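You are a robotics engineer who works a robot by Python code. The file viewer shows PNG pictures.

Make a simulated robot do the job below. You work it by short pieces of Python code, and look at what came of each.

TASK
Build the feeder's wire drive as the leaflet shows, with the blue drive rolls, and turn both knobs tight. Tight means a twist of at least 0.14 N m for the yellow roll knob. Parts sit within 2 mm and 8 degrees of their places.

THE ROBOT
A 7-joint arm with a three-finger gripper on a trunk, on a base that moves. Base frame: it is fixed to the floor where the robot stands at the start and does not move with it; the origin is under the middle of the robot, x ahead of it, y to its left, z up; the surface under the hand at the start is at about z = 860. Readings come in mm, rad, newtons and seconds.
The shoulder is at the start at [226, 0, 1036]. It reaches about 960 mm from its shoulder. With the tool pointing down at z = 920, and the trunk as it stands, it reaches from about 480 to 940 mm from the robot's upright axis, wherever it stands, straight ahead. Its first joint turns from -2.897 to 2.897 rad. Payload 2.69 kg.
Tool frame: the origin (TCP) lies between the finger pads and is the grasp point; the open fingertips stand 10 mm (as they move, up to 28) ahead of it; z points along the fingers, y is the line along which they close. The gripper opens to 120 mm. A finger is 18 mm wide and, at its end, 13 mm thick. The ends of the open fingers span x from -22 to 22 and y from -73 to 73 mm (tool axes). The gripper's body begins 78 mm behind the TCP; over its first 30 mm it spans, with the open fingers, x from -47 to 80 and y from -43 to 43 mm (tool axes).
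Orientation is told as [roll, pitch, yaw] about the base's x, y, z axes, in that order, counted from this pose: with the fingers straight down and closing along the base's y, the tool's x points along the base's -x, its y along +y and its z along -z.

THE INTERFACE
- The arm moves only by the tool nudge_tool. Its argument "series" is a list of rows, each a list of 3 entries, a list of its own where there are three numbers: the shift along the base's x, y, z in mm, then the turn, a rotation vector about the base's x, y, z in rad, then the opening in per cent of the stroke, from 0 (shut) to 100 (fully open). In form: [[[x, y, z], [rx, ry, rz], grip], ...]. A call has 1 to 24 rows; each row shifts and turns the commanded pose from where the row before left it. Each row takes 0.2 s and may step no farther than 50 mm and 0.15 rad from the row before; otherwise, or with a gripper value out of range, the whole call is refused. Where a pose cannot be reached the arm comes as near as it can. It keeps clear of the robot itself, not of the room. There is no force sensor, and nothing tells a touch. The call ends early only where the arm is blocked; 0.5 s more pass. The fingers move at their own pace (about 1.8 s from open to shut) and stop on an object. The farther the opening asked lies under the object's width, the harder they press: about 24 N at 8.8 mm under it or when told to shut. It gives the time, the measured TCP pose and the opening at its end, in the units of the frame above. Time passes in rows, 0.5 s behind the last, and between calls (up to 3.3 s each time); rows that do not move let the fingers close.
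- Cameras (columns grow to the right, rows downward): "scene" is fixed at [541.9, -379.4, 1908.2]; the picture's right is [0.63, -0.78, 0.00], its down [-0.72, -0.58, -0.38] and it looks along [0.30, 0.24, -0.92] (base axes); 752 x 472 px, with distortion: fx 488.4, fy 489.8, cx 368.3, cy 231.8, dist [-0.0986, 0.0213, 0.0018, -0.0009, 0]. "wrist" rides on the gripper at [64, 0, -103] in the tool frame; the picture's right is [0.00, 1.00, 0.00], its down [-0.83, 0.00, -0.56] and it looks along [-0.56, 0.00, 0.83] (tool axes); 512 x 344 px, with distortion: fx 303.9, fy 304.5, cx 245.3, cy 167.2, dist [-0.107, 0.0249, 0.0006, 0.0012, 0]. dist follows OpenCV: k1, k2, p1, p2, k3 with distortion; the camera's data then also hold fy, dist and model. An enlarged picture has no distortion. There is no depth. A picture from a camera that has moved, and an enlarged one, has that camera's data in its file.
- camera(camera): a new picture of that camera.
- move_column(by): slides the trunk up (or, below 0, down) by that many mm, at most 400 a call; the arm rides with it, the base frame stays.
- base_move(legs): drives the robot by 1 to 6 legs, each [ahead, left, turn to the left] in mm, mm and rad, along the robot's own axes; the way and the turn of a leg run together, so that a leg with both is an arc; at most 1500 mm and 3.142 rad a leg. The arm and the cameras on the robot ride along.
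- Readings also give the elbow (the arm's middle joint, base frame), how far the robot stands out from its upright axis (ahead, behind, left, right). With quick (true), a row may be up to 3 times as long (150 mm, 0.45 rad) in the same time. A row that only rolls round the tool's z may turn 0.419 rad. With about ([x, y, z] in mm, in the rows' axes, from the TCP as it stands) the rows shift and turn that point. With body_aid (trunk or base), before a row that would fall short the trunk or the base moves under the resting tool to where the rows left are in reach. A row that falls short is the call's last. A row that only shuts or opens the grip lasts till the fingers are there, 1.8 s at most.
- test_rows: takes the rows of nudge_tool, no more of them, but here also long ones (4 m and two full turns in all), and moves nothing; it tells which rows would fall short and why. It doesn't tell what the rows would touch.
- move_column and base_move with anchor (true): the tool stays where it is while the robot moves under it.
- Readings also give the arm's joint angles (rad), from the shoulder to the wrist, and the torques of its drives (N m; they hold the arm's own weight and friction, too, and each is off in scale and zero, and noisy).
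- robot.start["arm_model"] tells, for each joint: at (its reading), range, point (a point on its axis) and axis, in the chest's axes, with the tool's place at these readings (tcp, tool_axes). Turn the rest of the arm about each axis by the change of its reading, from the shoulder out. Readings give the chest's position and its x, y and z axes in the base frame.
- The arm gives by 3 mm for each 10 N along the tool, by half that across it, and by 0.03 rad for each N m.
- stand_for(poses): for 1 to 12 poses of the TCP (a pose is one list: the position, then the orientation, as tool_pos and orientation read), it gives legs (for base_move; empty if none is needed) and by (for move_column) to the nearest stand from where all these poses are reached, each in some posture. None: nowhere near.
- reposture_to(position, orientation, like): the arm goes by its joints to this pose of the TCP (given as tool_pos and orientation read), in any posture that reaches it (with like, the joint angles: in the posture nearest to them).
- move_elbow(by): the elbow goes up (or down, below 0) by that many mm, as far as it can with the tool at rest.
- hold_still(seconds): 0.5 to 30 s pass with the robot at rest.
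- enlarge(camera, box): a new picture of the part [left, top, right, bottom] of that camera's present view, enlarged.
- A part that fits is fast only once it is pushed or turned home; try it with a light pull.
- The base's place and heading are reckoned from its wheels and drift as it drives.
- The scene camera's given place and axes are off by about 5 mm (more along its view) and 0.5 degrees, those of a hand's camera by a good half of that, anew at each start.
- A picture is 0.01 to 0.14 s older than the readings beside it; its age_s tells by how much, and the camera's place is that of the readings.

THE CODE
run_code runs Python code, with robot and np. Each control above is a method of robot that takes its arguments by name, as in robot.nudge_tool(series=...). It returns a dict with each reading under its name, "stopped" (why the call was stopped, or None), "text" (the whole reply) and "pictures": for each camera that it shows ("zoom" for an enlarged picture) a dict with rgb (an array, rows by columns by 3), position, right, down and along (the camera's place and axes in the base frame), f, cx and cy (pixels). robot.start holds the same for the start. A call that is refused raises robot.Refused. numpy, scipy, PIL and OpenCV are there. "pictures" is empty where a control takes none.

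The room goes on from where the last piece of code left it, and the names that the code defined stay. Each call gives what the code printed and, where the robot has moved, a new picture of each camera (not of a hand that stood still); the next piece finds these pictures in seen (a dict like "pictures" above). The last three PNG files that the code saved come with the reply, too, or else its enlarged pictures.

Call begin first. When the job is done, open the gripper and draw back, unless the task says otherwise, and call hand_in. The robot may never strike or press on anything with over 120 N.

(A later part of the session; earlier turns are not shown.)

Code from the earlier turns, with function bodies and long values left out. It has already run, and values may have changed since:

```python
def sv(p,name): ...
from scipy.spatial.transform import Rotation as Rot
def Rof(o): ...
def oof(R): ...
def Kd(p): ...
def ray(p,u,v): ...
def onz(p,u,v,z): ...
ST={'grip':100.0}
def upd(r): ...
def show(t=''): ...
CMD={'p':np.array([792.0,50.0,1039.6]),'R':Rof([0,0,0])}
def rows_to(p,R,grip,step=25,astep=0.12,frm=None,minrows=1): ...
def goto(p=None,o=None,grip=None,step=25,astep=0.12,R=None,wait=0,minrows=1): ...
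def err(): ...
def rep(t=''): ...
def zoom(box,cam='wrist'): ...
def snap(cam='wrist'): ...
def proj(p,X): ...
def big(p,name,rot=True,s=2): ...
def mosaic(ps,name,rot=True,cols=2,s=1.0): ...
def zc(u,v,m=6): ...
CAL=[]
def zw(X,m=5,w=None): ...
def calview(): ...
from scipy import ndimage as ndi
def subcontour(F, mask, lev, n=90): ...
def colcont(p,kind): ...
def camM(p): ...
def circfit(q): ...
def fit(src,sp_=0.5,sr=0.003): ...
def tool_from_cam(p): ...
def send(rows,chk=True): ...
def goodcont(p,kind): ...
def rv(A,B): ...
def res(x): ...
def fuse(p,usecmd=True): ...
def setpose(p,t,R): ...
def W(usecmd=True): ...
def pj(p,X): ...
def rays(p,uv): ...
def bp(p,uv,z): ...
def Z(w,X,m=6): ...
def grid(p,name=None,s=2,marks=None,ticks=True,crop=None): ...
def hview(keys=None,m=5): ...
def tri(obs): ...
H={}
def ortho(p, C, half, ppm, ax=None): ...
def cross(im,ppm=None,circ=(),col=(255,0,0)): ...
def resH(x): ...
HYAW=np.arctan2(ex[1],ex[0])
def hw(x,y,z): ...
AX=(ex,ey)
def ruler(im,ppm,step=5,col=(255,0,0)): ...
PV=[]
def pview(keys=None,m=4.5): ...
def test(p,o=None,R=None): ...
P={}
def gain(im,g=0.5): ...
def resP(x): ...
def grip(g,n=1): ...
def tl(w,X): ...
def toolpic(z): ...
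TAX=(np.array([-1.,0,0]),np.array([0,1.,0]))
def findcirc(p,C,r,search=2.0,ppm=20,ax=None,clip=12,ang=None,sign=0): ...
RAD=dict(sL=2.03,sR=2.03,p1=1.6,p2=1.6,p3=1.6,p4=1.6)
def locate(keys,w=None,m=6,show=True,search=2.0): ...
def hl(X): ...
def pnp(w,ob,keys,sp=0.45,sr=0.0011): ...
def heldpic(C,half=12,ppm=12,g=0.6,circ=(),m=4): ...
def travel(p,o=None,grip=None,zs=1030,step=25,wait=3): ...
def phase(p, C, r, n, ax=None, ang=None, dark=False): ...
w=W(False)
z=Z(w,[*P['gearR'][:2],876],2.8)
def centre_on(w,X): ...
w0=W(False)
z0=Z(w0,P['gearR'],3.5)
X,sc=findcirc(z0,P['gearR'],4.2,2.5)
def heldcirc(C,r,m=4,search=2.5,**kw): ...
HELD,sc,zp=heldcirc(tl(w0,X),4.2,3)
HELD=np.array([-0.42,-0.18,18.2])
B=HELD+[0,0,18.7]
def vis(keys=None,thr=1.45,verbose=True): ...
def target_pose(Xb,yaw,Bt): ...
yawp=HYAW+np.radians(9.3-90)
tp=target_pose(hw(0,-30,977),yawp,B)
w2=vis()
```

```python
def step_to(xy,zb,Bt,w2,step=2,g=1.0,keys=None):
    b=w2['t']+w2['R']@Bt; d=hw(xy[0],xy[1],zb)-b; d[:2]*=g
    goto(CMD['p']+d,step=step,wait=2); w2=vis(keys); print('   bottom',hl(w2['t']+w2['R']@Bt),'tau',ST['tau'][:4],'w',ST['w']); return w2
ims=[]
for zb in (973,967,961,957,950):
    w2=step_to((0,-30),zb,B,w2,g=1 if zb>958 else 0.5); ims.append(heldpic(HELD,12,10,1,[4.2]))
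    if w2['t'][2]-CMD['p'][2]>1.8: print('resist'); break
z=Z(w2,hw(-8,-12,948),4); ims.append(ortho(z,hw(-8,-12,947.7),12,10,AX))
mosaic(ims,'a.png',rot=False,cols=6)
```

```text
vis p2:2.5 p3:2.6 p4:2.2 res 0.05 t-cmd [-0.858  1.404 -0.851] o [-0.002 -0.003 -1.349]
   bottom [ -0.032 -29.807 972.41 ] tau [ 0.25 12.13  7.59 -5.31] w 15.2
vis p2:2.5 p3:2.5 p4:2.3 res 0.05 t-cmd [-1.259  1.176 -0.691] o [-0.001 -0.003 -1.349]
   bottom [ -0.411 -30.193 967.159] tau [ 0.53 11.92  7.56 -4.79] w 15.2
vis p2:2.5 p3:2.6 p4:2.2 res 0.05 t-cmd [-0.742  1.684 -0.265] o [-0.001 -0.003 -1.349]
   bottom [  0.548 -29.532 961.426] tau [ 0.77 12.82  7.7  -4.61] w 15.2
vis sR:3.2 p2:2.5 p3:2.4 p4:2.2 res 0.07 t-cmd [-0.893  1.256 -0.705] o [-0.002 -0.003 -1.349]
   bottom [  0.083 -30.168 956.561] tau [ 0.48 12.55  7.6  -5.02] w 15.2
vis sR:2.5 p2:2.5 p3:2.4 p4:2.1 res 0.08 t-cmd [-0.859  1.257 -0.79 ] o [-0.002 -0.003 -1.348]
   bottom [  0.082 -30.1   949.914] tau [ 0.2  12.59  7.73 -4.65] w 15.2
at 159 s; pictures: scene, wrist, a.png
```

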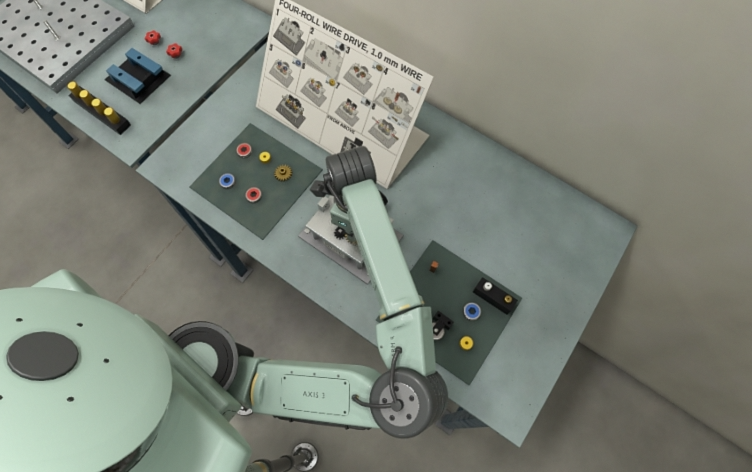

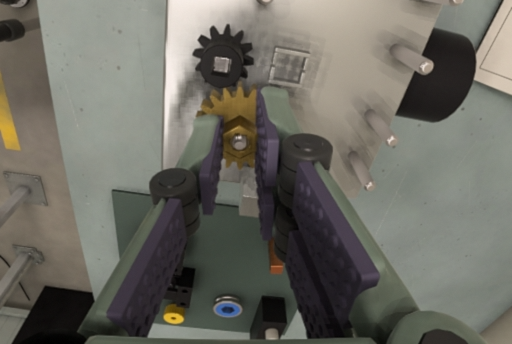

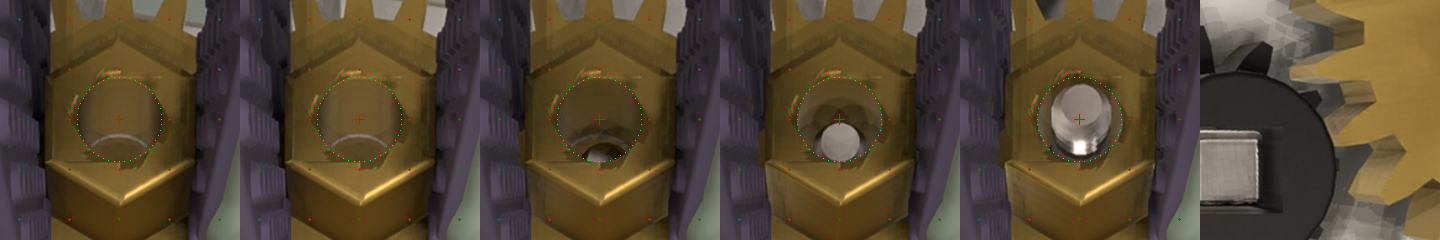

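```python
ims=[]
for zb in (946,943,940):
    w2=step_to((0,-30),zb,B,w2,step=1,g=0.3); ims.append(heldpic(HELD,12,10,1,[4.2]))
    if w2['t'][2]-CMD['p'][2]>1.2: print('resist'); break
else:
    goto(CMD['p']+[0,0,-3],step=1,wait=2); w2=vis(); print(hl(w2['t']+w2['R']@B),ST['tau']); ims.append(heldpic(HELD,12,10,1,[4.2]))
z=Z(w2,hw(-8,-12,948),4); ims.append(ortho(z,hw(-8,-12,947.7),12,10,AX))
mosaic(ims,'a.png',rot=False,cols=6)
```

```text
vis sR:2.4 p2:2.5 p3:2.4 p4:2.1 res 0.07 t-cmd [-0.738  1.201 -0.614] o [-0.002 -0.004 -1.349]
   bottom [  0.169 -30.148 946.177] tau [ 0.56 12.83  7.75 -4.7 ] w 15.2
vis sR:2.3 p2:2.6 p3:2.5 p4:2.0 res 0.05 t-cmd [-0.553  1.182 -0.503] o [-0.002 -0.003 -1.348]
   bottom [  0.305 -30.116 943.111] tau [ 0.2  12.59  7.8  -4.6 ] w 15.2
vis sR:2.2 p2:2.5 p3:2.4 p4:2.0 res 0.1 t-cmd [-0.444  1.177 -0.35 ] o [-0.002 -0.004 -1.348]
   bottom [  0.312 -30.119 940.153] tau [ 0.47 12.21  7.51 -4.18] w 15.2
vis sR:2.3 p2:2.5 p3:2.3 p4:2.0 res 0.05 t-cmd [-0.703  1.074  2.613] o [-0.    -0.003 -1.348]
[  0.109 -30.164 940.115] [ 0.32 11.47  4.9  -3.45  0.18 -0.03 -0.01]
at 164 s; pictures: scene, wrist, a.png
```

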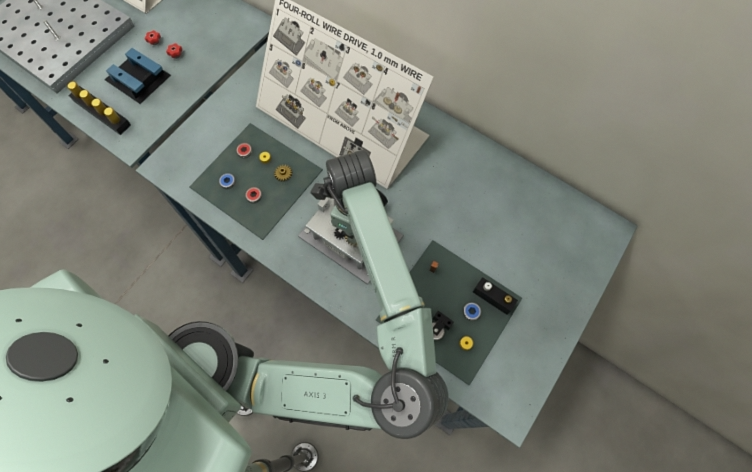

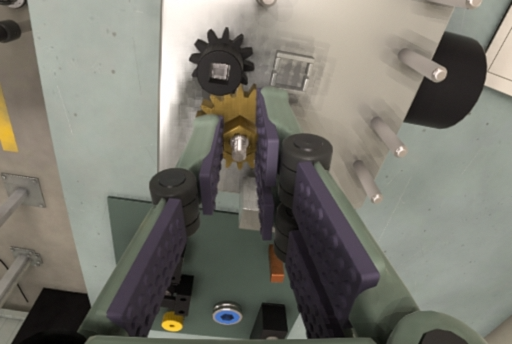

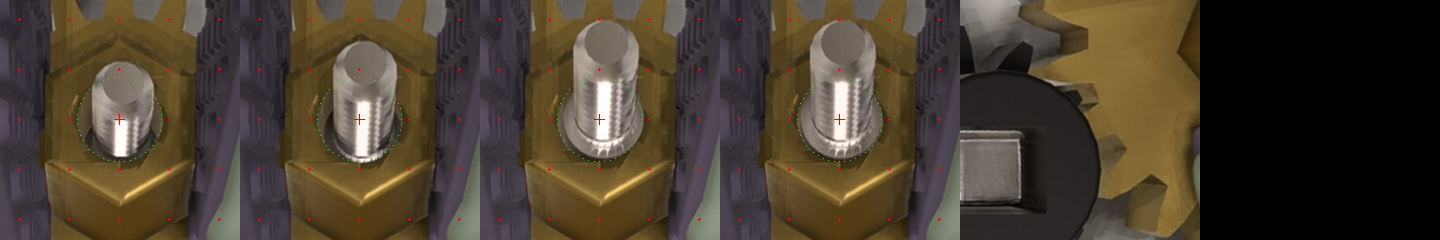

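```python
goto(CMD['p']+[0,0,2.8],step=2,wait=1); print(grip(20,2))
goto(CMD['p']+[0,0,35],step=6,wait=1)
goto(CMD['p']+[0,0,25],grip=25)
w=CAL[12]['w']; w=setpose(dict(w),*fuse(w,False)); print(bp(w,(181,222),882.7))
P['gearL']=bp(w,(181,222),882.7)[0]
travel([*P['gearL'][:2],935],[0,0,0],grip=30,zs=1035); rep()
w=W(False); z=Z(w,[*P['gearL'][:2],876],2.8)
X,sc=findcirc(z,P['gearL'],4.2,5); print(X,sc,tl(w,X), phase(z,[X[0],X[1],872],20.5,20,ang=(180,45)))
mosaic([z['rgb'],ruler(cross(ortho(z,X,12,14),14,[4.2]),14)],'a.png',rot=False)
```

```text
23.7
[[873.624 148.802 882.7  ]]
 cmd [873.624 148.802 935.   ] [0. 0. 0.] err [-0.824  0.998 -0.4  ] [ 0.002 -0.001  0.001] w 35.7 tau [ 0.41 16.37  8.63 -2.29  0.02 -0.11 -0.04] elb [789.0, -199.4, 1126.0]
[872.474 150.802 882.7  ] 2.859467518990579 [ 1.061  0.924 52.247] (np.float64(-7.672152792314795), np.float64(26.841780052620184))
at 172 s; pictures: scene, wrist, a.png
```

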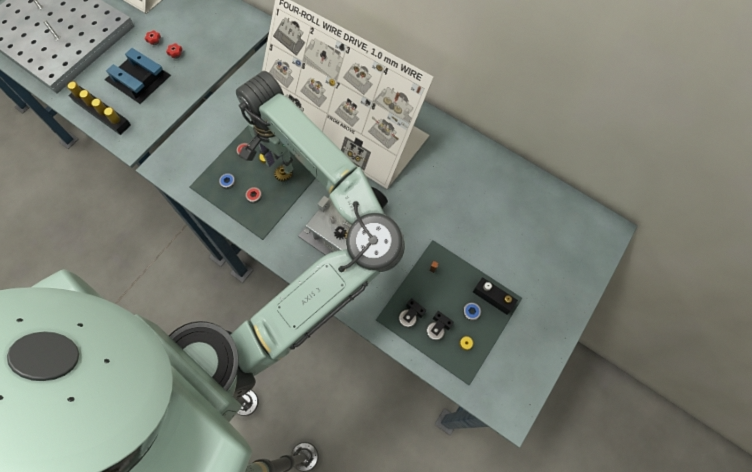

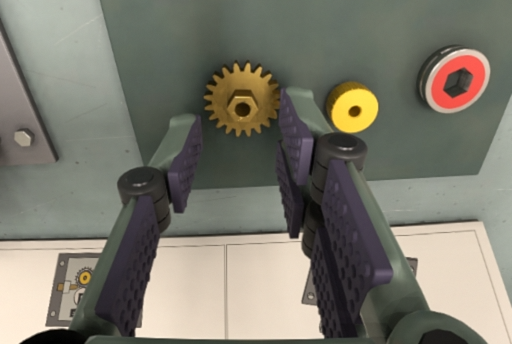

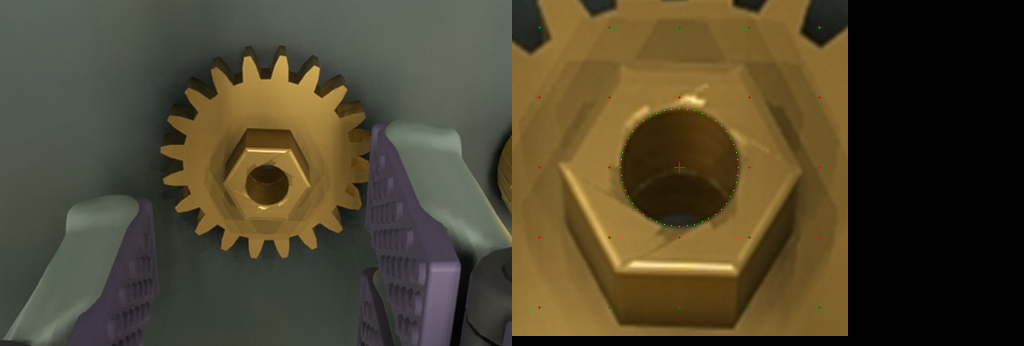

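```python
P['gearL']=X.copy()
goto([X[0]+0.5,X[1]-0.7,925],[0,0,np.radians(28.3)],grip=25,wait=3); rep()
w=W(False); z=Z(w,[*P['gearL'][:2],876],2.8); X,sc=findcirc(z,P['gearL'],4.2,3); print(tl(w,X),sc)
goto(CMD['p']+centre_on(w,X)+[0,0,-23],step=6,wait=2); rep()
w0=W(); z0=Z(w0,P['gearL'],3.5); X,sc=findcirc(z0,P['gearL'],4.2,2.5); print(tl(w0,X),sc)
print(grip(0,4)); 
goto(CMD['p']+[0,0,4],step=1,wait=1); rep()
goto(CMD['p']+[0,0,20],step=4,wait=1); rep()
HELD,sc,zp=heldcirc(tl(w0,X),4.2,3); print(HELD,sc,phase(zp,HELD+[0,0,10.7],20.5,20,TAX,ang=(180,18)),phase(zp,HELD+[0,0,10.7],20.5,20,TAX,ang=(0,18)))
mosaic([zp['rgb'],ruler(cross(ortho(zp,HELD,12,14,TAX),14,[4.2]),14)],'a.png',rot=False,cols=2)
```

```text
cmd [872.974 150.102 925.   ] [0.    0.    0.494] err [-0.774  1.398 -1.   ] [0.002 0.001 0.003] w 29.4 tau [ 0.49 16.65  8.61 -2.38  0.11 -0.03  0.  ] elb [794.3, -200.3, 1108.1]
[ 1.142 -0.352 41.146] 2.959377043818457
 cmd [872.138 149.248 902.   ] [0.    0.    0.494] err [ 0.062  1.052 -2.7  ] [ 0.002 -0.001  0.002] w 29.4 tau [ 0.67 16.13  8.69 -2.51  0.13 -0.02 -0.08] elb [796.8, -200.7, 1097.3]
[ 0.104  0.053 17.973] 2.948454327387079
15.1
 cmd [872.138 149.248 906.   ] [0.    0.    0.494] err [ 0.362  1.352 -1.4  ] [0.001 0.    0.002] w 15.1 tau [ 0.22 17.01  8.68 -2.28  0.04 -0.01 -0.07] elb [794.9, -198.7, 1095.9]
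 cmd [872.138 149.248 926.   ] [0.    0.    0.494] err [-1.338  2.052 -1.6  ] [ 0.002 -0.001  0.002] w 15.1 tau [ 0.11 17.38  9.52 -2.78  0.23  0.05 -0.12] elb [793.0, -199.7, 1107.9]
[ 0.154 -0.197 17.973] 2.273409010056818 (np.float64(-0.39703969901637287), np.float64(24.76710098113813)) (np.float64(0.08374434491358718), np.float64(24.058459313230827))
at 180 s; pictures: scene, wrist, a.png
```

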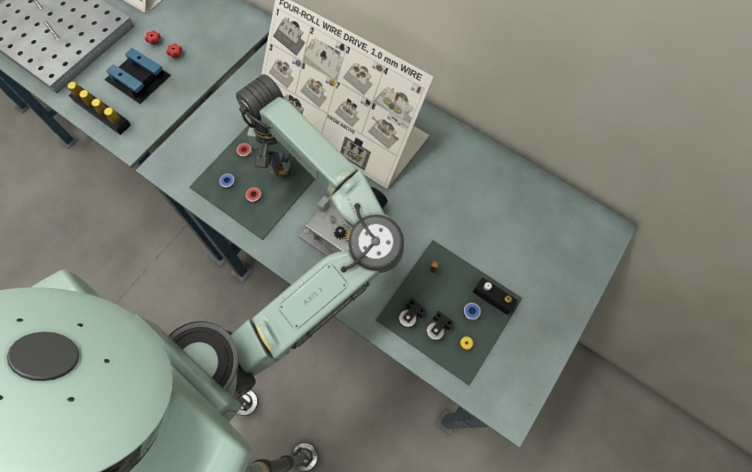

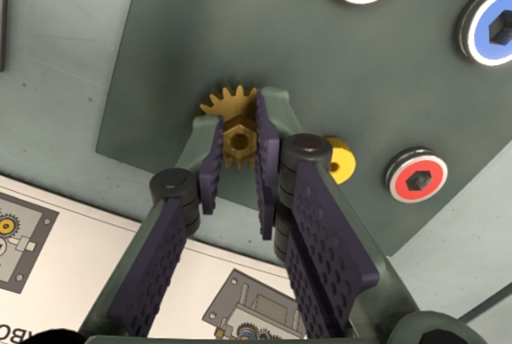

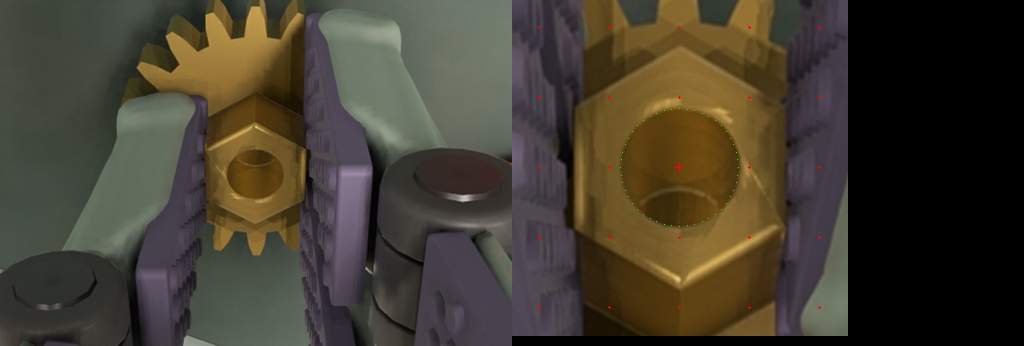

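```python
B=HELD+[0,0,18.7]
yawp=HYAW+np.radians(8.7-108+0.15)
goto(CMD['p']+[0,0,40],step=10)
goto([840,120,1040],step=20)
tp=target_pose(hw(0,30,977),yawp,B)
travel(tp,[0,0,yawp],zs=1040,step=20); rep(); print(ST['q'])
w2=vis(); print('bottom',hl(w2['t']+w2['R']@B))
ims=[]
for zb in (973,967,961,957,950):
    w2=step_to((0,30),zb,B,w2,g=1 if zb>958 else 0.5); ims.append(heldpic(HELD,12,10,1,[4.2]))
    if w2['t'][2]-CMD['p'][2]>1.5: print('resist'); break
mosaic(ims,'a.png',rot=False,cols=6)
```

```text
cmd [ 828.772  -53.608 1013.673] [ 0.     0.    -1.668] err [-0.972  1.808 -0.973] [ 0.001 -0.004  0.   ] w 15.1 tau [ 0.72 12.47  7.69 -4.61  0.16  0.02 -0.08] elb [662.6, -364.5, 1185.6]
[ 0.984  1.95  -1.192  2.047 -1.059  1.703 -0.3  ]
vis sR:1.5 p1:2.5 p2:2.2 p3:2.0 p4:1.8 res 0.13 t-cmd [-0.053  1.757 -0.97 ] o [ 0.003  0.002 -1.669]
bottom [  0.165  31.808 976.03 ]
vis p1:2.4 p2:2.3 p3:2.1 p4:1.8 res 0.1 t-cmd [-0.297  2.737 -1.203] o [ 0.003  0.002 -1.67 ]
   bottom [ -0.171  31.013 972.768] tau [ 0.35 12.83  7.46 -4.93] w 15.1
vis p1:2.5 p2:2.3 p3:2.0 p4:2.3 res 0.07 t-cmd [-0.476  2.887 -1.192] o [ 0.003  0.003 -1.67 ]
   bottom [ -0.168  30.197 967.011] tau [ 0.4  13.2   7.59 -4.37] w 15.1
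vis p1:2.5 p2:2.3 p3:1.8 p4:2.3 res 0.07 t-cmd [-0.425  2.862 -1.057] o [ 0.002  0.002 -1.67 ]
   bottom [  0.009  29.918 961.135] tau [ 0.46 12.25  7.5  -4.6 ] w 15.1
vis sL:3.2 p1:2.6 p2:2.2 p3:1.8 p4:2.3 res 0.09 t-cmd [-0.234  2.75  -1.398] o [ 0.003  0.002 -1.67 ]
   bottom [  0.214  29.827 956.659] tau [ 0.48 12.54  7.59 -4.68] w 15.1
vis sL:2.4 p1:2.6 p2:2.3 p3:1.8 p4:2.3 res 0.1 t-cmd [-0.075  2.686 -1.348] o [ 0.002  0.001 -1.67 ]
   bottom [  0.253  29.832 950.049] tau [ 0.41 12.41  7.37 -4.57] w 15.1
at 193 s; pictures: scene, wrist, a.png
```

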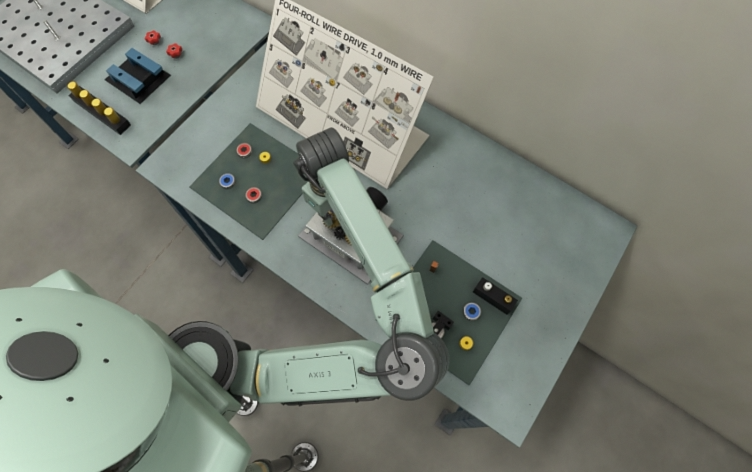

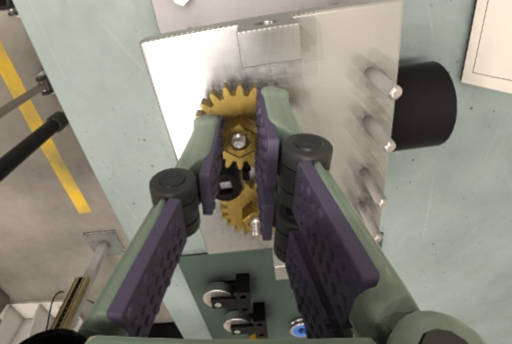

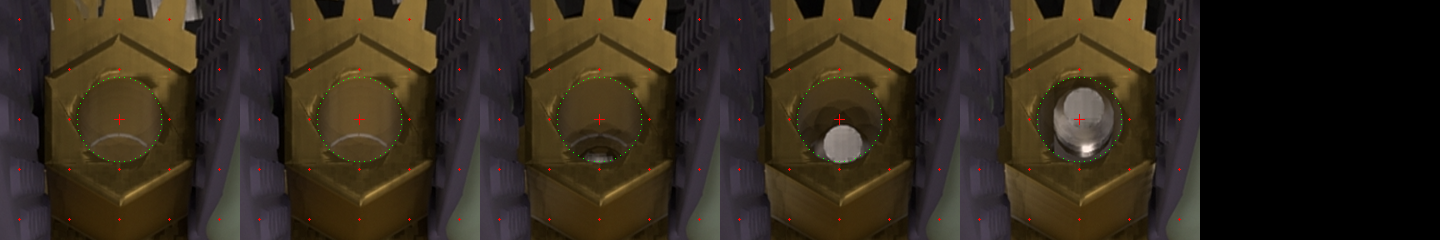

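```python
def resync(w2,g=1.0):
    CMD['p']=CMD['p']+g*(w2['t']-CMD['p']); CMD['R']=Rot.from_rotvec(g*rv(w2['R'],CMD['R'])*[0.3,0.3,1]).as_matrix()@CMD['R']
resync(w2)
ims=[]; ok=True
for zb in (946,943,940.3):
    w2=step_to((0,30),zb,B,w2,step=1,g=0.3)
    if w2['t'][2]-CMD['p'][2]>1.5: print('resist'); ok=False; break
if ok:
    goto(CMD['p']+[0,0,-3],step=1,wait=2); w2=vis(); print(hl(w2['t']+w2['R']@B),ST['tau']); ims.append(heldpic(HELD,12,10,1,[4.2]))
    goto(CMD['p']+[0,0,2.8],step=2,wait=1); print(grip(20,2))
    goto(CMD['p']+[0,0,35],step=6,wait=1)
    print(grip(100))
    goto([850,-80,1020],[0,0.25,0],wait=3); rep()
    w2=vis(); z=Z(w2,hw(0,0,950),2.2); ims.append(ruler(ortho(z,hw(0,0,948),55,8,AX),8,10)[200:680])
    for k,y in (('L',30),('R',-30)): print(k,phase(Z(w2,hw(0,y,948),3),hw(0,y,948),20.5,20,AX,ang=(180,45)))
mosaic(ims[::-1],'a.png',rot=False,cols=2)
```

```text
vis sL:2.6 p1:2.6 p2:2.2 p3:1.8 p4:1.7 res 0.16 t-cmd [0.026 0.197 0.119] o [ 0.004  0.002 -1.67 ]
   bottom [  0.255  30.078 946.119] tau [ 0.58 12.64  7.49 -4.51] w 15.1
vis sL:2.8 p1:2.6 p2:2.2 p3:1.7 res 0.08 t-cmd [ 0.198  0.199 -0.313] o [ 0.002  0.001 -1.669]
   bottom [  0.297  30.03  942.568] tau [ 0.86 12.83  7.72 -4.39] w 15.1
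vis sL:2.8 p1:2.7 p2:2.2 p3:1.8 res 0.1 t-cmd [0.269 0.127 0.103] o [ 0.003  0.001 -1.668]
   bottom [  0.299  29.96  940.716] tau [ 0.14 12.14  7.37 -4.19] w 15.1
vis sL:2.9 p1:2.6 p2:2.2 p3:1.8 res 0.06 t-cmd [0.235 0.249 2.091] o [ 0.002  0.002 -1.669]
[  0.26   30.089 939.705] [ 0.45 12.14  5.82 -3.53  0.13 -0.09 -0.04]
23.7
120.2
 cmd [ 850.  -80. 1020.] [-0.    0.25  0.  ] err [-1.1  0.2 -1.7] [ 0.003 -0.003 -0.002] w 120.2 tau [ 0.76 15.35  7.61 -3.46  0.54  0.12 -0.04] elb [691.0, -355.0, 1157.4]
vis sL:3.5 sR:2.2 p1:1.9 p2:1.7 p3:1.7 p4:1.6 res 0.09 t-cmd [-0.056  0.515 -1.189] o [ 0.004  0.247 -0.002]
L (np.float64(-8.687984431353668), np.float64(28.47380322616268))
R (np.float64(8.95716054724956), np.float64(28.306351090383686))
at 207 s; pictures: scene, wrist, a.png
```

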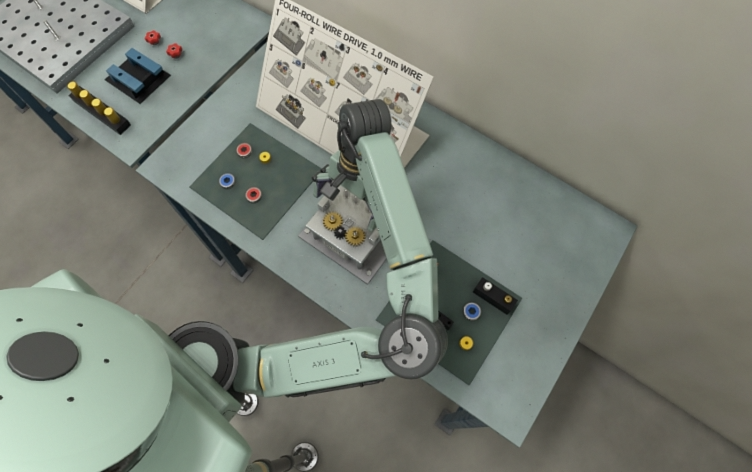

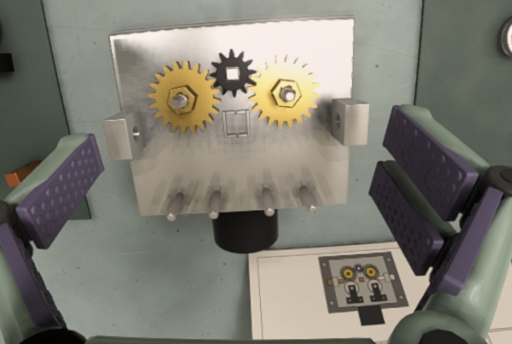

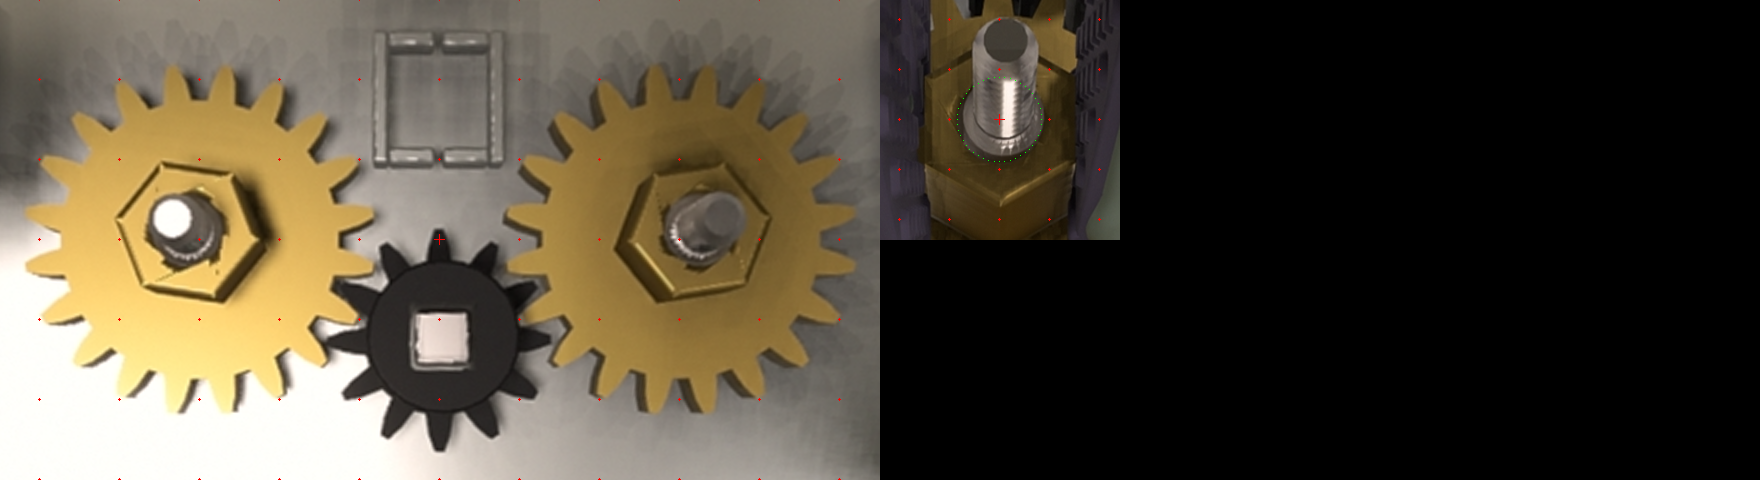

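```python
resync(w2)
goto([880,-200,1040],[0,0.25,-0.2])
p,o=[975,-279,975],[0,0.7,-0.35]
print(test(p,o))
goto([930,-279,1030],o); goto(p,o,wait=3); rep(); print(ST['q'])
w=W(); z=Z(w,[905,-278.7,882],5)
ya=np.radians(9.5); cx_=np.array([np.cos(ya),np.sin(ya),0]); cy_=np.array([-np.sin(ya),np.cos(ya),0]); up=np.array([0,0,1.])
C=np.array([*P['cu'][:2],883])
mosaic([z['rgb'],ruler(ortho(z,C+6*cx_,21,8,(up,-cy_)),8),ruler(ortho(PV[0]['cu'],C-6*cx_,21,8,(up,cy_)),8),ruler(cross(ortho(z,P['cu'],10,16,(cx_,cy_))),16,6)],'a.png',rot=False,cols=4)
```

```text
would fall short: row 1 (row 1: joint 2, 3, 6 at its end (1 is at the shoulder); short by 20.0 mm and 0.07 rad; no clear posture reaches the last pose from here; it does with the base 100.0 mm ahead and 0.0 to the left; it does with the tool turned by [-0.087, -0.244, 0.0] rad about the base axes; with body_aid the robot looks for a place from which the rows are in reach)
time: 209.9
tool_pos: [913.7, -253.0, 1032.9]
orientation: [0.017, 0.557, -0.291]
width: 120.2
joint angles: [0.885, 2.161, -1.918, 1.176, -0.621, 2.011, -2.621]
joint torques: [0.75, 19.38, 6.15, -5.7, 0.52, 0.6, -0.05]
elbow: [670.8, -326.4, 1225.7]
out of reach, approached as far as the arm can: row 3 (row 3: joint 2, 6 at its end (1 is at the shoulder); short by 6.0 mm and 0.035 rad)
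joints allow a turn about the tool's z of: [5.585, -0.349]
trunk travel left (down, up): [-614.0, -1.0]
robot x, y, heading: [229.6, -110.6, -0.002]
stands out: [860.0, 306.0, 306.0, 306.0]
chest position: [352.0, -110.9, 1036.6]
chest axes: [[1.0, -0.0001, 0.0001], [0.0001, 1.0, -0.0002], [-0.0001, 0.0002, 1.0]]
Traceback (most recent call last):
  File "code52", line 6, in <module>
    goto([930,-279,1030],o); goto(p,o,wait=3); rep(); print(ST['q'])
    ~~~~^^^^^^^^^^^^^^^^^^^
  File "code7", line 21, in goto
    return send(rows_to(p,R,g,step,astep,minrows=minrows)+[[[0,0,0],[0,0,0],float(g)]]*wait)
  File "code17", line 10, in send
    print(r['text']); raise RuntimeError('stopped')
                      ^^^^^^^^^^^^^^^^^^^^^^^^^^^^^
RuntimeError: stopped
at 210 s; pictures: scene, wrist
```

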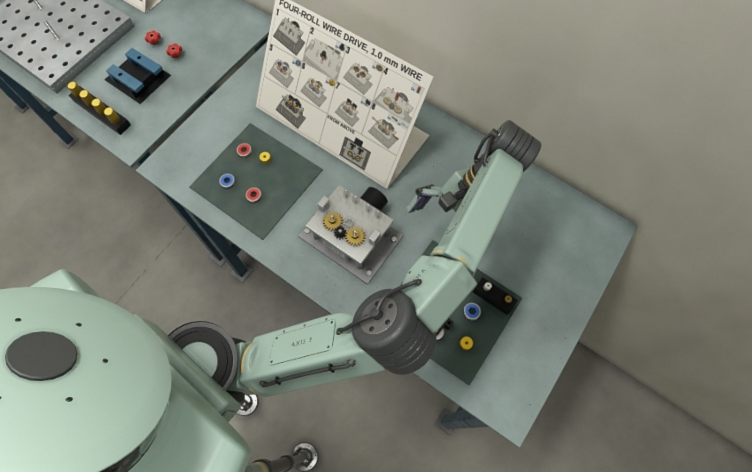

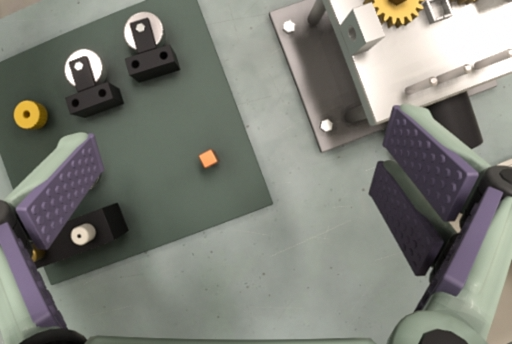

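```python
def sync_read():
    w=W(False); CMD['p']=w['t'].copy(); CMD['R']=w['R'].copy()
sync_read()
def go(p,o=None,R=None,**kw):
    R=(Rof(o) if o is not None else CMD['R']) if R is None else R
    t=test(p,R=R)
    if 'every row' not in t: print(t); raise RuntimeError('reach')
    return goto(p,R=R,**kw)
ya=np.radians(9.5)
go([900,-279,1020],[0,0,0],grip=22)
go([904.7,-278.7,945],[0,0,ya],step=15,wait=3); rep(); print(ST['q'])
w=W(False); z=Z(w,[905,-278.7,890],4); resync(w)
cx_=np.array([np.cos(ya),np.sin(ya),0]); cy_=np.array([-np.sin(ya),np.cos(ya),0]); up=np.array([0,0,1.])
C=np.array([*P['cu'][:2],883])
mosaic([z['rgb'],ruler(ortho(z,C-6*cx_,21,8,(up,cy_)),8),ruler(cross(ortho(z,P['cu'],10,16,(cx_,cy_))),16,6)],'a.png',rot=False,cols=3)
print(tl(w,P['cu']))
```

```text
cmd [ 904.7 -278.7  945. ] [-0.     0.     0.166] err [ 0.7 -0.1 -1.6] [ 0.    -0.008 -0.003] w 26.1 tau [ 0.51 15.85  8.76 -3.14  0.16  0.04  0.  ] elb [577.7, -430.8, 1146.0]
[ 1.302  1.864 -1.429  1.801 -1.257  1.632 -2.773]
[ 0.165  0.663 41.483]
at 213 s; pictures: scene, wrist, a.png
```

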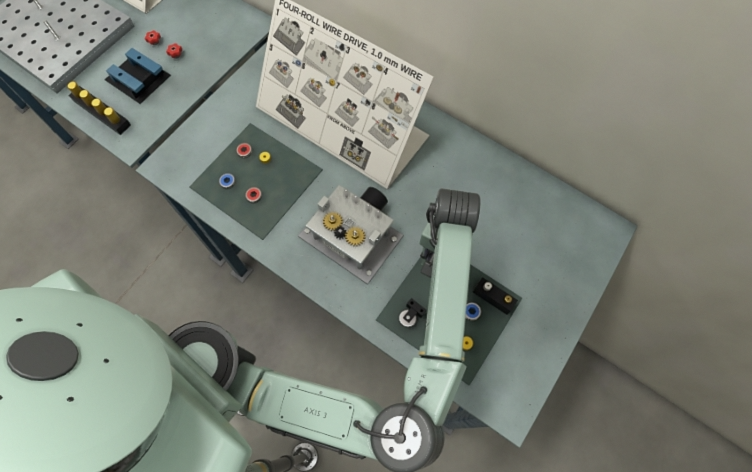

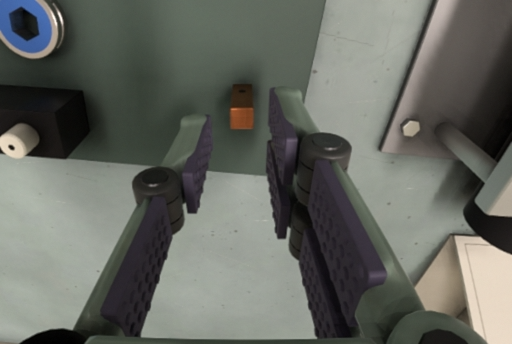

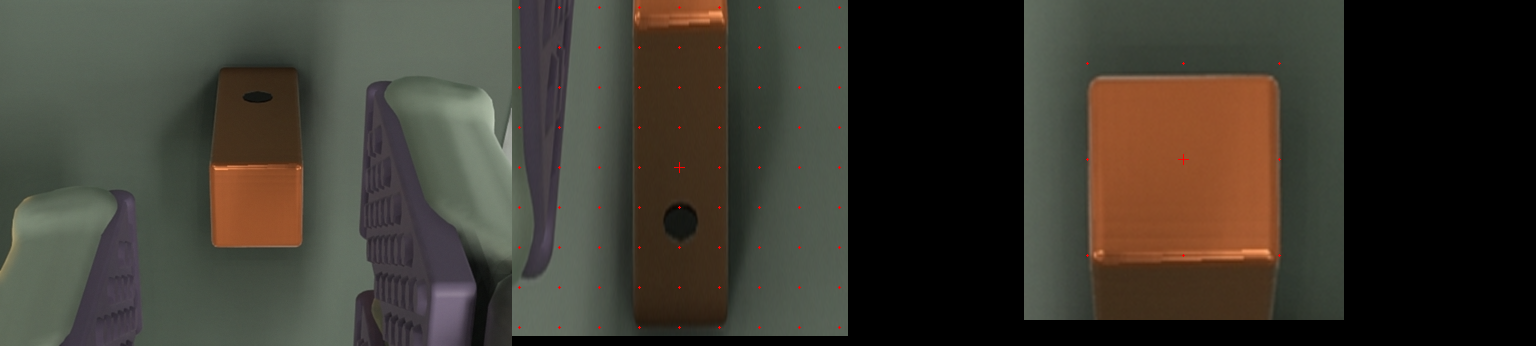

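```python
X=P['cu']-0.6*cx_
d=centre_on(w,X); go(CMD['p']+d+[0,0,916.3-CMD['p'][2]],[0,0,ya],step=6,wait=2); rep()
w0=W(); print(tl(w0,X)); 
HELD=np.array([0,0,tl(w0,X)[2]])
ims=[heldpic(HELD,10,16,1)]
print(grip(0,4)); 
goto(CMD['p']+[0,0,4],step=1,wait=1); rep()
goto(CMD['p']+[0,0,20],step=4,wait=1); rep()
ims.append(heldpic(HELD,10,16,1))
w_=setpose(snap(),np.zeros(3),np.eye(3)); zp=Z(w_,HELD+[6,0,18],4)
ims.append(ruler(ortho(zp,HELD+[6,0,18.8],22,8,(np.array([0,0,-1.]),np.array([0,1.,0]))),8))
mosaic(ims,'a.png',rot=False,cols=3)
```

```text
cmd [ 903.888 -278.787  916.3  ] [0.    0.    0.166] err [-1.388  0.287  1.3  ] [ 0.    -0.008 -0.003] w 26.1 tau [ 0.83 15.57  8.69 -3.19  0.12 -0.01 -0.11] elb [575.0, -435.3, 1132.1]
[-0.626  0.02  15.413]
11.9
 cmd [ 903.888 -278.787  920.3  ] [0.    0.    0.166] err [ 0.312 -0.113 -0.2  ] [ 0.    -0.008 -0.003] w 11.9 tau [-0.04 16.56  8.99 -3.39  0.16  0.06 -0.12] elb [579.8, -436.0, 1133.2]
 cmd [ 903.888 -278.787  940.3  ] [0.    0.    0.166] err [0.312 0.987 0.9  ] [ 0.    -0.008 -0.003] w 11.9 tau [ 0.02 15.93  8.24 -3.35  0.21  0.07 -0.08] elb [577.2, -432.6, 1143.0]
at 219 s; pictures: scene, wrist, a.png
```

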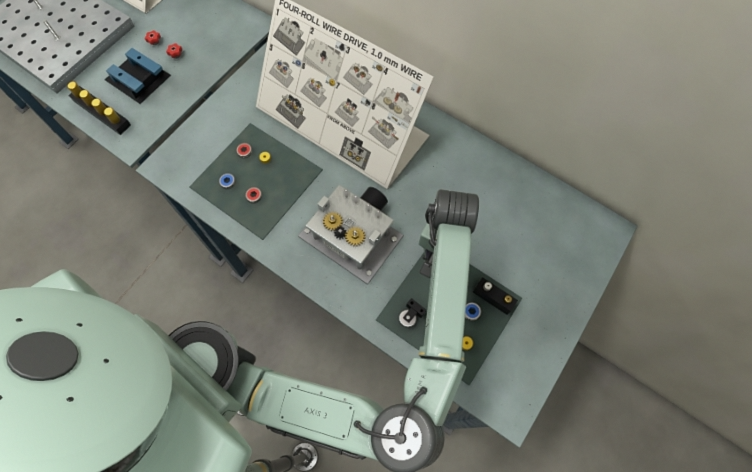

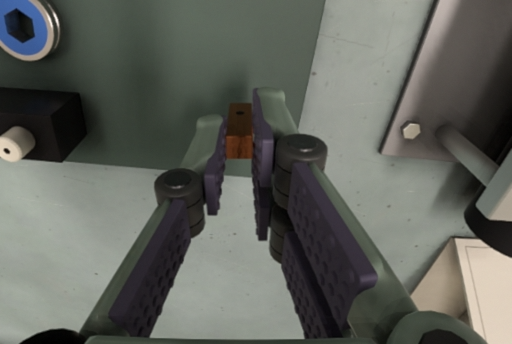

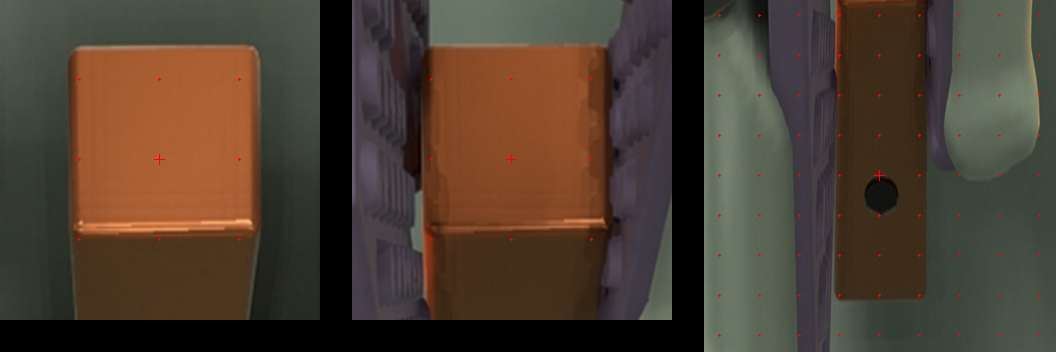

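```python
HELD=np.array([-1.3,-0.35,15.4]); B=np.array([-1.3,-0.25,53.05])
yawp=HYAW-np.pi/2
goto(CMD['p']+[0,0,40],step=10)
tp=target_pose(hw(18.45,0,980),yawp,B)
travel(tp,[0,0,yawp],zs=1055,step=20); rep(); print(ST['q'])
w2=vis(); print('bottom',hl(w2['t']+w2['R']@B)); resync(w2)
go(CMD['p'],[0,0,yawp])
for zb in (960,950,947):
    w2=step_to((18.45,0),zb,B,w2,step=4)
z=Z(w2,hw(18.45,0,947),5); z2=dict(z); 
mosaic([z['rgb'],heldpic(HELD,10,16,1)],'a.png',rot=False)
```

```text
cmd [ 849.041  -80.915 1033.05 ] [ 0.     0.    -1.509] err [-0.041 -0.585  0.25 ] [-0.004  0.005  0.009] w 11.9 tau [ 0.16 13.6   7.38 -5.14  0.16  0.08 -0.05] elb [646.3, -369.4, 1198.4]
[ 1.026  1.993 -1.197  1.953 -1.033  1.735 -0.588]
vis sL:3.3 p1:2.1 p2:2.3 p3:1.9 res 0.17 t-cmd [0.212 0.179 0.979] o [-0.006 -0.005 -1.503]
bottom [ 18.374  -0.12  980.989]
vis sL:3.3 p1:2.1 p2:2.3 res 0.09 t-cmd [ 0.867 -0.615 -0.009] o [ 0.002  0.    -1.511]
   bottom [ 19.704  -0.358 959.98 ] tau [ 0.56 13.35  7.76 -5.03] w 11.9
vis sL:3.2 p1:2.0 p2:2.4 p3:2.0 res 0.14 t-cmd [ 0.583 -0.764 -0.103] o [ 0.001 -0.002 -1.511]
   bottom [ 18.096  -0.236 949.909] tau [ 0.82 12.69  7.88 -4.51] w 11.9
vis sL:3.1 p1:2.1 p2:2.5 p3:1.9 res 0.12 t-cmd [-0.102 -0.689 -0.029] o [ 0.002 -0.001 -1.511]
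   bottom [ 17.814   0.13  947.073] tau [ 0.85 12.78  7.43 -4.49] w 11.9
at 229 s; pictures: scene, wrist, a.png
```

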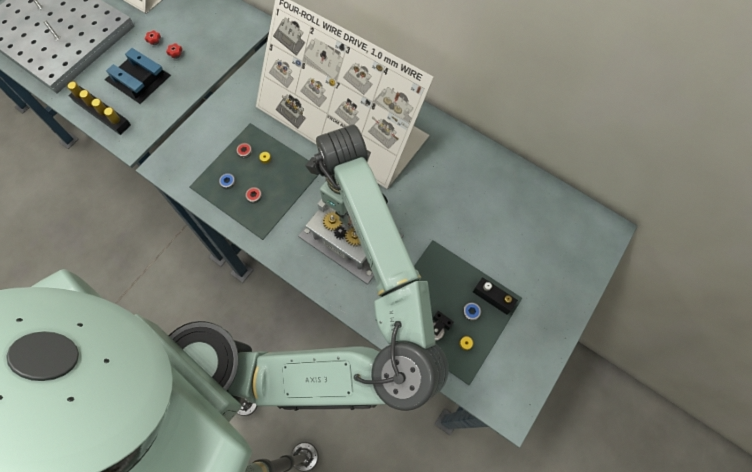

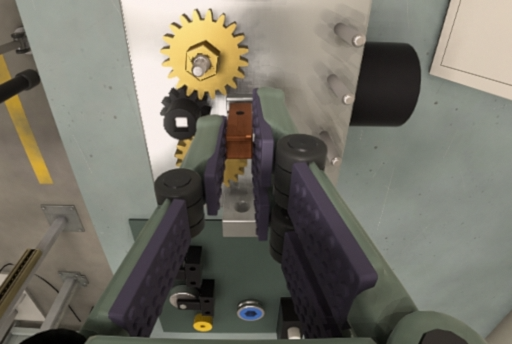

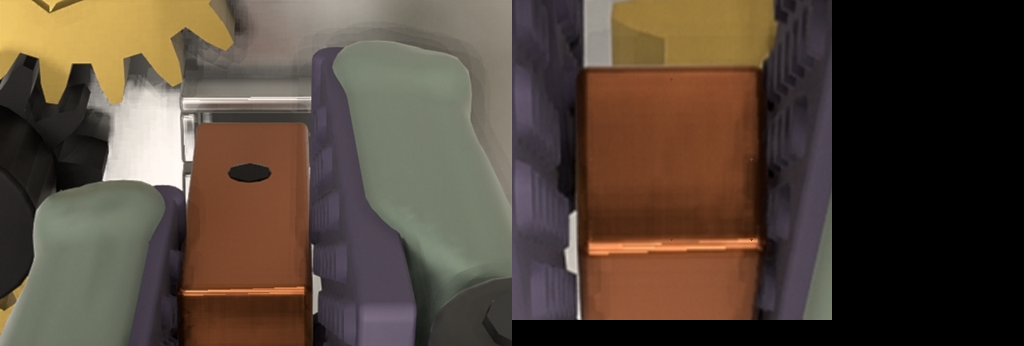

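```python
ims=[]
for zb,g in ((946,0.8),(944,0.5),(942,0.3),(940,0.3)):
    w2=step_to((18.45,0),zb,B,w2,step=1,g=g); ims.append(Z(w2,hw(18.45,0,947),6)['rgb'][:260,130:400])
    if w2['t'][2]-CMD['p'][2]>1.5: print('resist'); break
mosaic(ims+[heldpic(HELD,10,13,1)],'a.png',rot=False,cols=5)
```

```text
vis sL:3.2 p1:2.0 p2:2.4 p3:2.0 res 0.15 t-cmd [0.226 0.01  0.89 ] o [ 0.002 -0.    -1.511]
   bottom [ 18.684   0.75  946.918] tau [ 0.48 13.2   7.61 -4.62] w 11.9
vis sL:3.3 p1:2.0 p2:2.5 p3:1.9 res 0.14 t-cmd [ 0.479 -0.875  0.325] o [ 0.002 -0.    -1.511]
   bottom [ 18.751  -0.507 943.435] tau [ 0.51 13.11  7.49 -4.52] w 11.9
vis sL:3.2 p1:2.0 p2:2.4 p3:1.9 res 0.13 t-cmd [ 0.585 -0.99  -0.083] o [ 0.002  0.    -1.511]
   bottom [ 18.776  -0.464 941.591] tau [ 0.32 12.71  7.59 -4.69] w 11.9
vis sL:3.1 p1:2.1 p2:2.4 p3:1.8 res 0.13 t-cmd [ 0.033 -0.419 -0.256] o [ 0.003 -0.002 -1.511]
   bottom [ 18.213   0.181 939.829] tau [ 0.39 13.23  7.72 -4.66] w 11.9
at 233 s; pictures: scene, wrist, a.png
```

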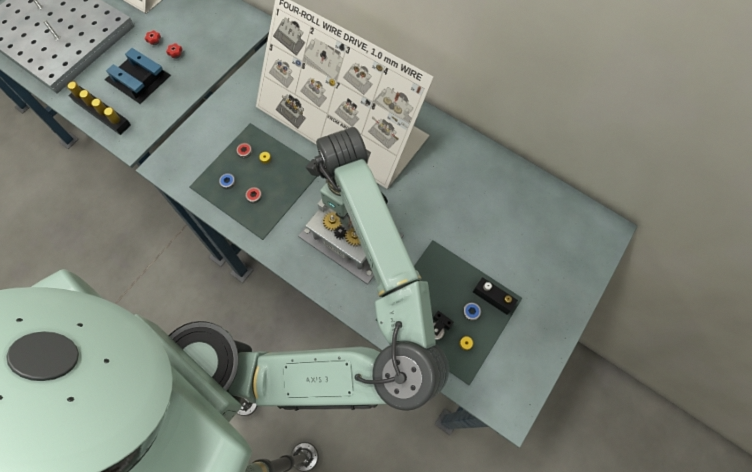

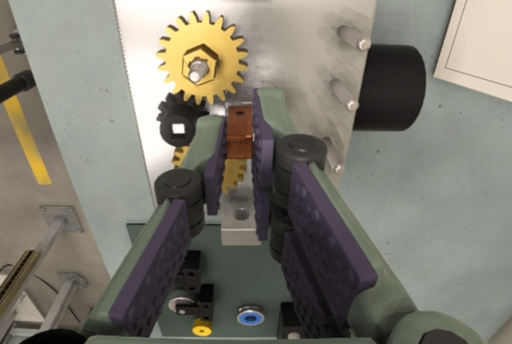

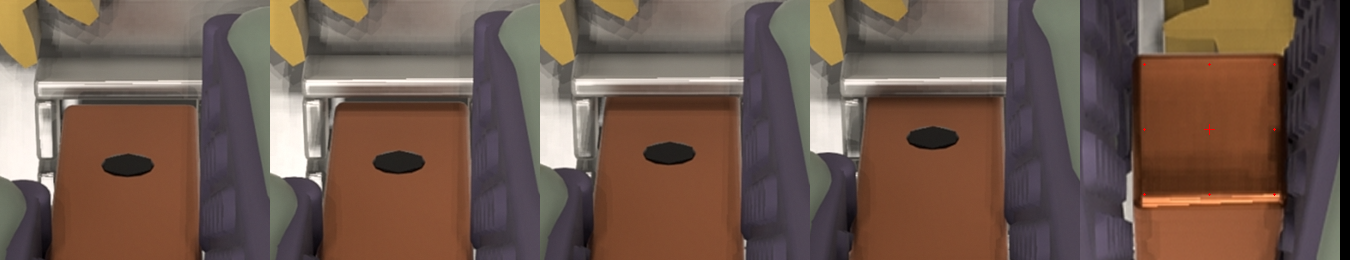

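```python
def chk(Bt,t=''):
    w2=vis(verbose=False); print(t,'cmdz',round(CMD['p'][2],1),'t-cmd',w2['t']-CMD['p'],'bottom',hl(w2['t']+w2['R']@Bt),'tau',ST['tau'],'w',ST['w']); return w2
z0=CMD['p'][2]; ims=[]
for dz in (-2.5,-5,0,2.5,-3):
    goto([*CMD['p'][:2],z0+dz],step=1,wait=2); w2=chk(B,dz); ims.append(heldpic(HELD,10,13,1))
mosaic(ims,'a.png',rot=False,cols=5)
```

```text
-2.5 cmdz 990.6 t-cmd [ 0.05  -0.395  1.884] bottom [ 18.232   0.219 939.469] tau [ 0.78 12.65  6.61 -4.03  0.18 -0.05 -0.04] w 11.9
LARGE ERR [ 0.101 -0.149  4.266] [-0.002 -0.007 -0.002] time: 235.4
tool_pos: [848.7, -80.4, 992.4]
orientation: [0.007, -0.002, -1.511]
width: 11.9
joint angles: [1.037, 1.944, -1.258, 2.028, -1.101, 1.665, -0.557]
joint torques: [0.28, 11.53, 4.45, -2.77, 0.32, -0.14, -0.1]
elbow: [651.3, -379.2, 1177.8]
joints allow a turn about the tool's z of: [3.665, -2.443]
trunk travel left (down, up): [-614.0, -1.0]
robot x, y, heading: [229.7, -110.6, -0.002]
stands out: [670.0, 306.0, 306.0, 337.0]
chest position: [351.2, -111.5, 1037.5]
chest axes: [[1.0, -0.0001, 0.0006], [0.0001, 1.0, 0.0001], [-0.0006, -0.0001, 1.0]]
Traceback (most recent call last):
  File "code57", line 6, in <module>
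    goto([*CMD['p'][:2],z0+dz],step=1,wait=2); w2=chk(B,dz); ims.append(heldpic(HELD,10,13,1))
    ~~~~^^^^^^^^^^^^^^^^^^^^^^^^^^^^^^^^^^^^^
  File "code7", line 21, in goto
    return send(rows_to(p,R,g,step,astep,minrows=minrows)+[[[0,0,0],[0,0,0],float(g)]]*wait)
  File "code17", line 14, in send
    if chk: raise RuntimeError('large error')
            ^^^^^^^^^^^^^^^^^^^^^^^^^^^^^^^^^
RuntimeError: large error
at 235 s; pictures: scene, wrist, 811_zoom.png, 812_zoom.png, 814_zoom.png
```

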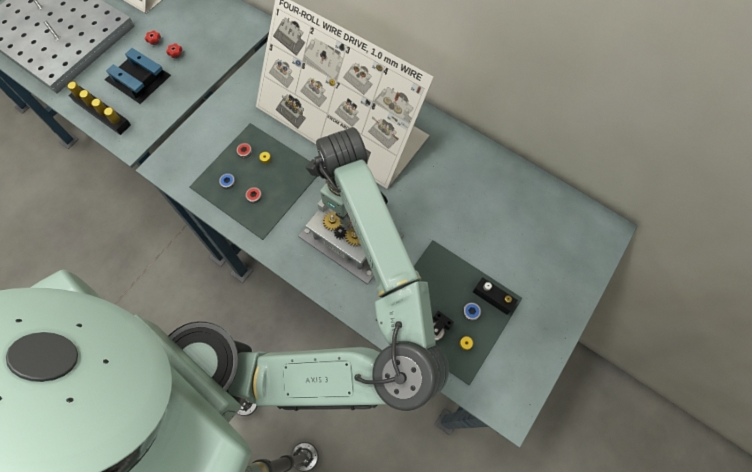

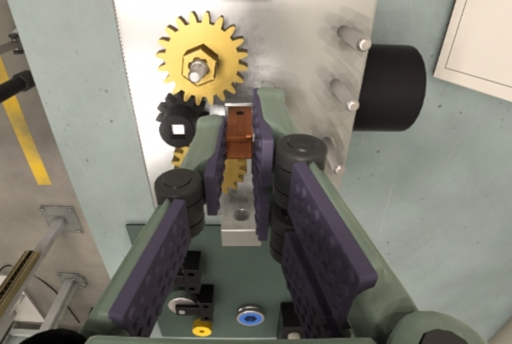

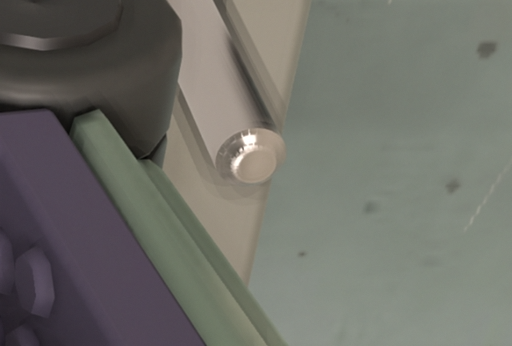

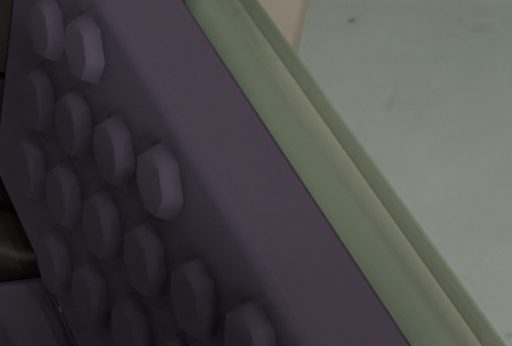

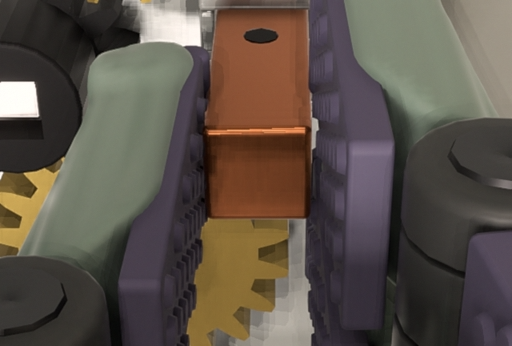

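```python
LIM={'e':8.0}
def send(rows,chk=True):
    for i in range(0,len(rows),24):
        ch=rows[i:i+24]
        r=upd(robot.nudge_tool(series=ch))
        for a in ch:
            CMD['p']=CMD['p']+np.array(a[0]); CMD['R']=Rot.from_rotvec(a[1]).as_matrix()@CMD['R']; ST['grip']=a[2]
        if r.get('stopped') or 'short' in r['text'] or not r['text'].startswith('time'):
            print(r['text']); raise RuntimeError('stopped')
        e,a=err()
        if np.linalg.norm(e)>LIM['e'] or np.linalg.norm(a)>0.05:
            print('LARGE ERR',e,a)
            if chk: raise RuntimeError('large error')
    return r
w2=chk(B,-5); ims=[heldpic(HELD,10,13,1)]
for dz in (0,2.5,-3):
    goto([*CMD['p'][:2],z0+dz],step=1,wait=2); w2=chk(B,dz); ims.append(heldpic(HELD,10,13,1))
mosaic(ims,'a.png',rot=False,cols=5)
```

```text
-5 cmdz 988.1 t-cmd [-0.069 -0.372  4.273] bottom [ 18.242   0.208 939.359] tau [ 0.28 11.53  4.45 -2.77  0.32 -0.14 -0.1 ] w 11.9
0 cmdz 993.1 t-cmd [ 0.033 -0.419  0.396] bottom [ 18.123   0.258 940.48 ] tau [ 0.27 13.15  7.83 -4.62  0.02 -0.03 -0.04] w 11.9
2.5 cmdz 995.6 t-cmd [ 0.049 -0.594 -0.086] bottom [ 18.216   0.104 942.498] tau [ 0.56 13.2   7.93 -4.92  0.03 -0.03 -0.08] w 11.9
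-3 cmdz 990.1 t-cmd [ 0.555 -0.316  2.42 ] bottom [ 18.746   0.259 939.506] tau [ 0.15 12.51  6.04 -3.8   0.21 -0.08 -0.03] w 11.9
at 240 s; pictures: scene, wrist, a.png
```

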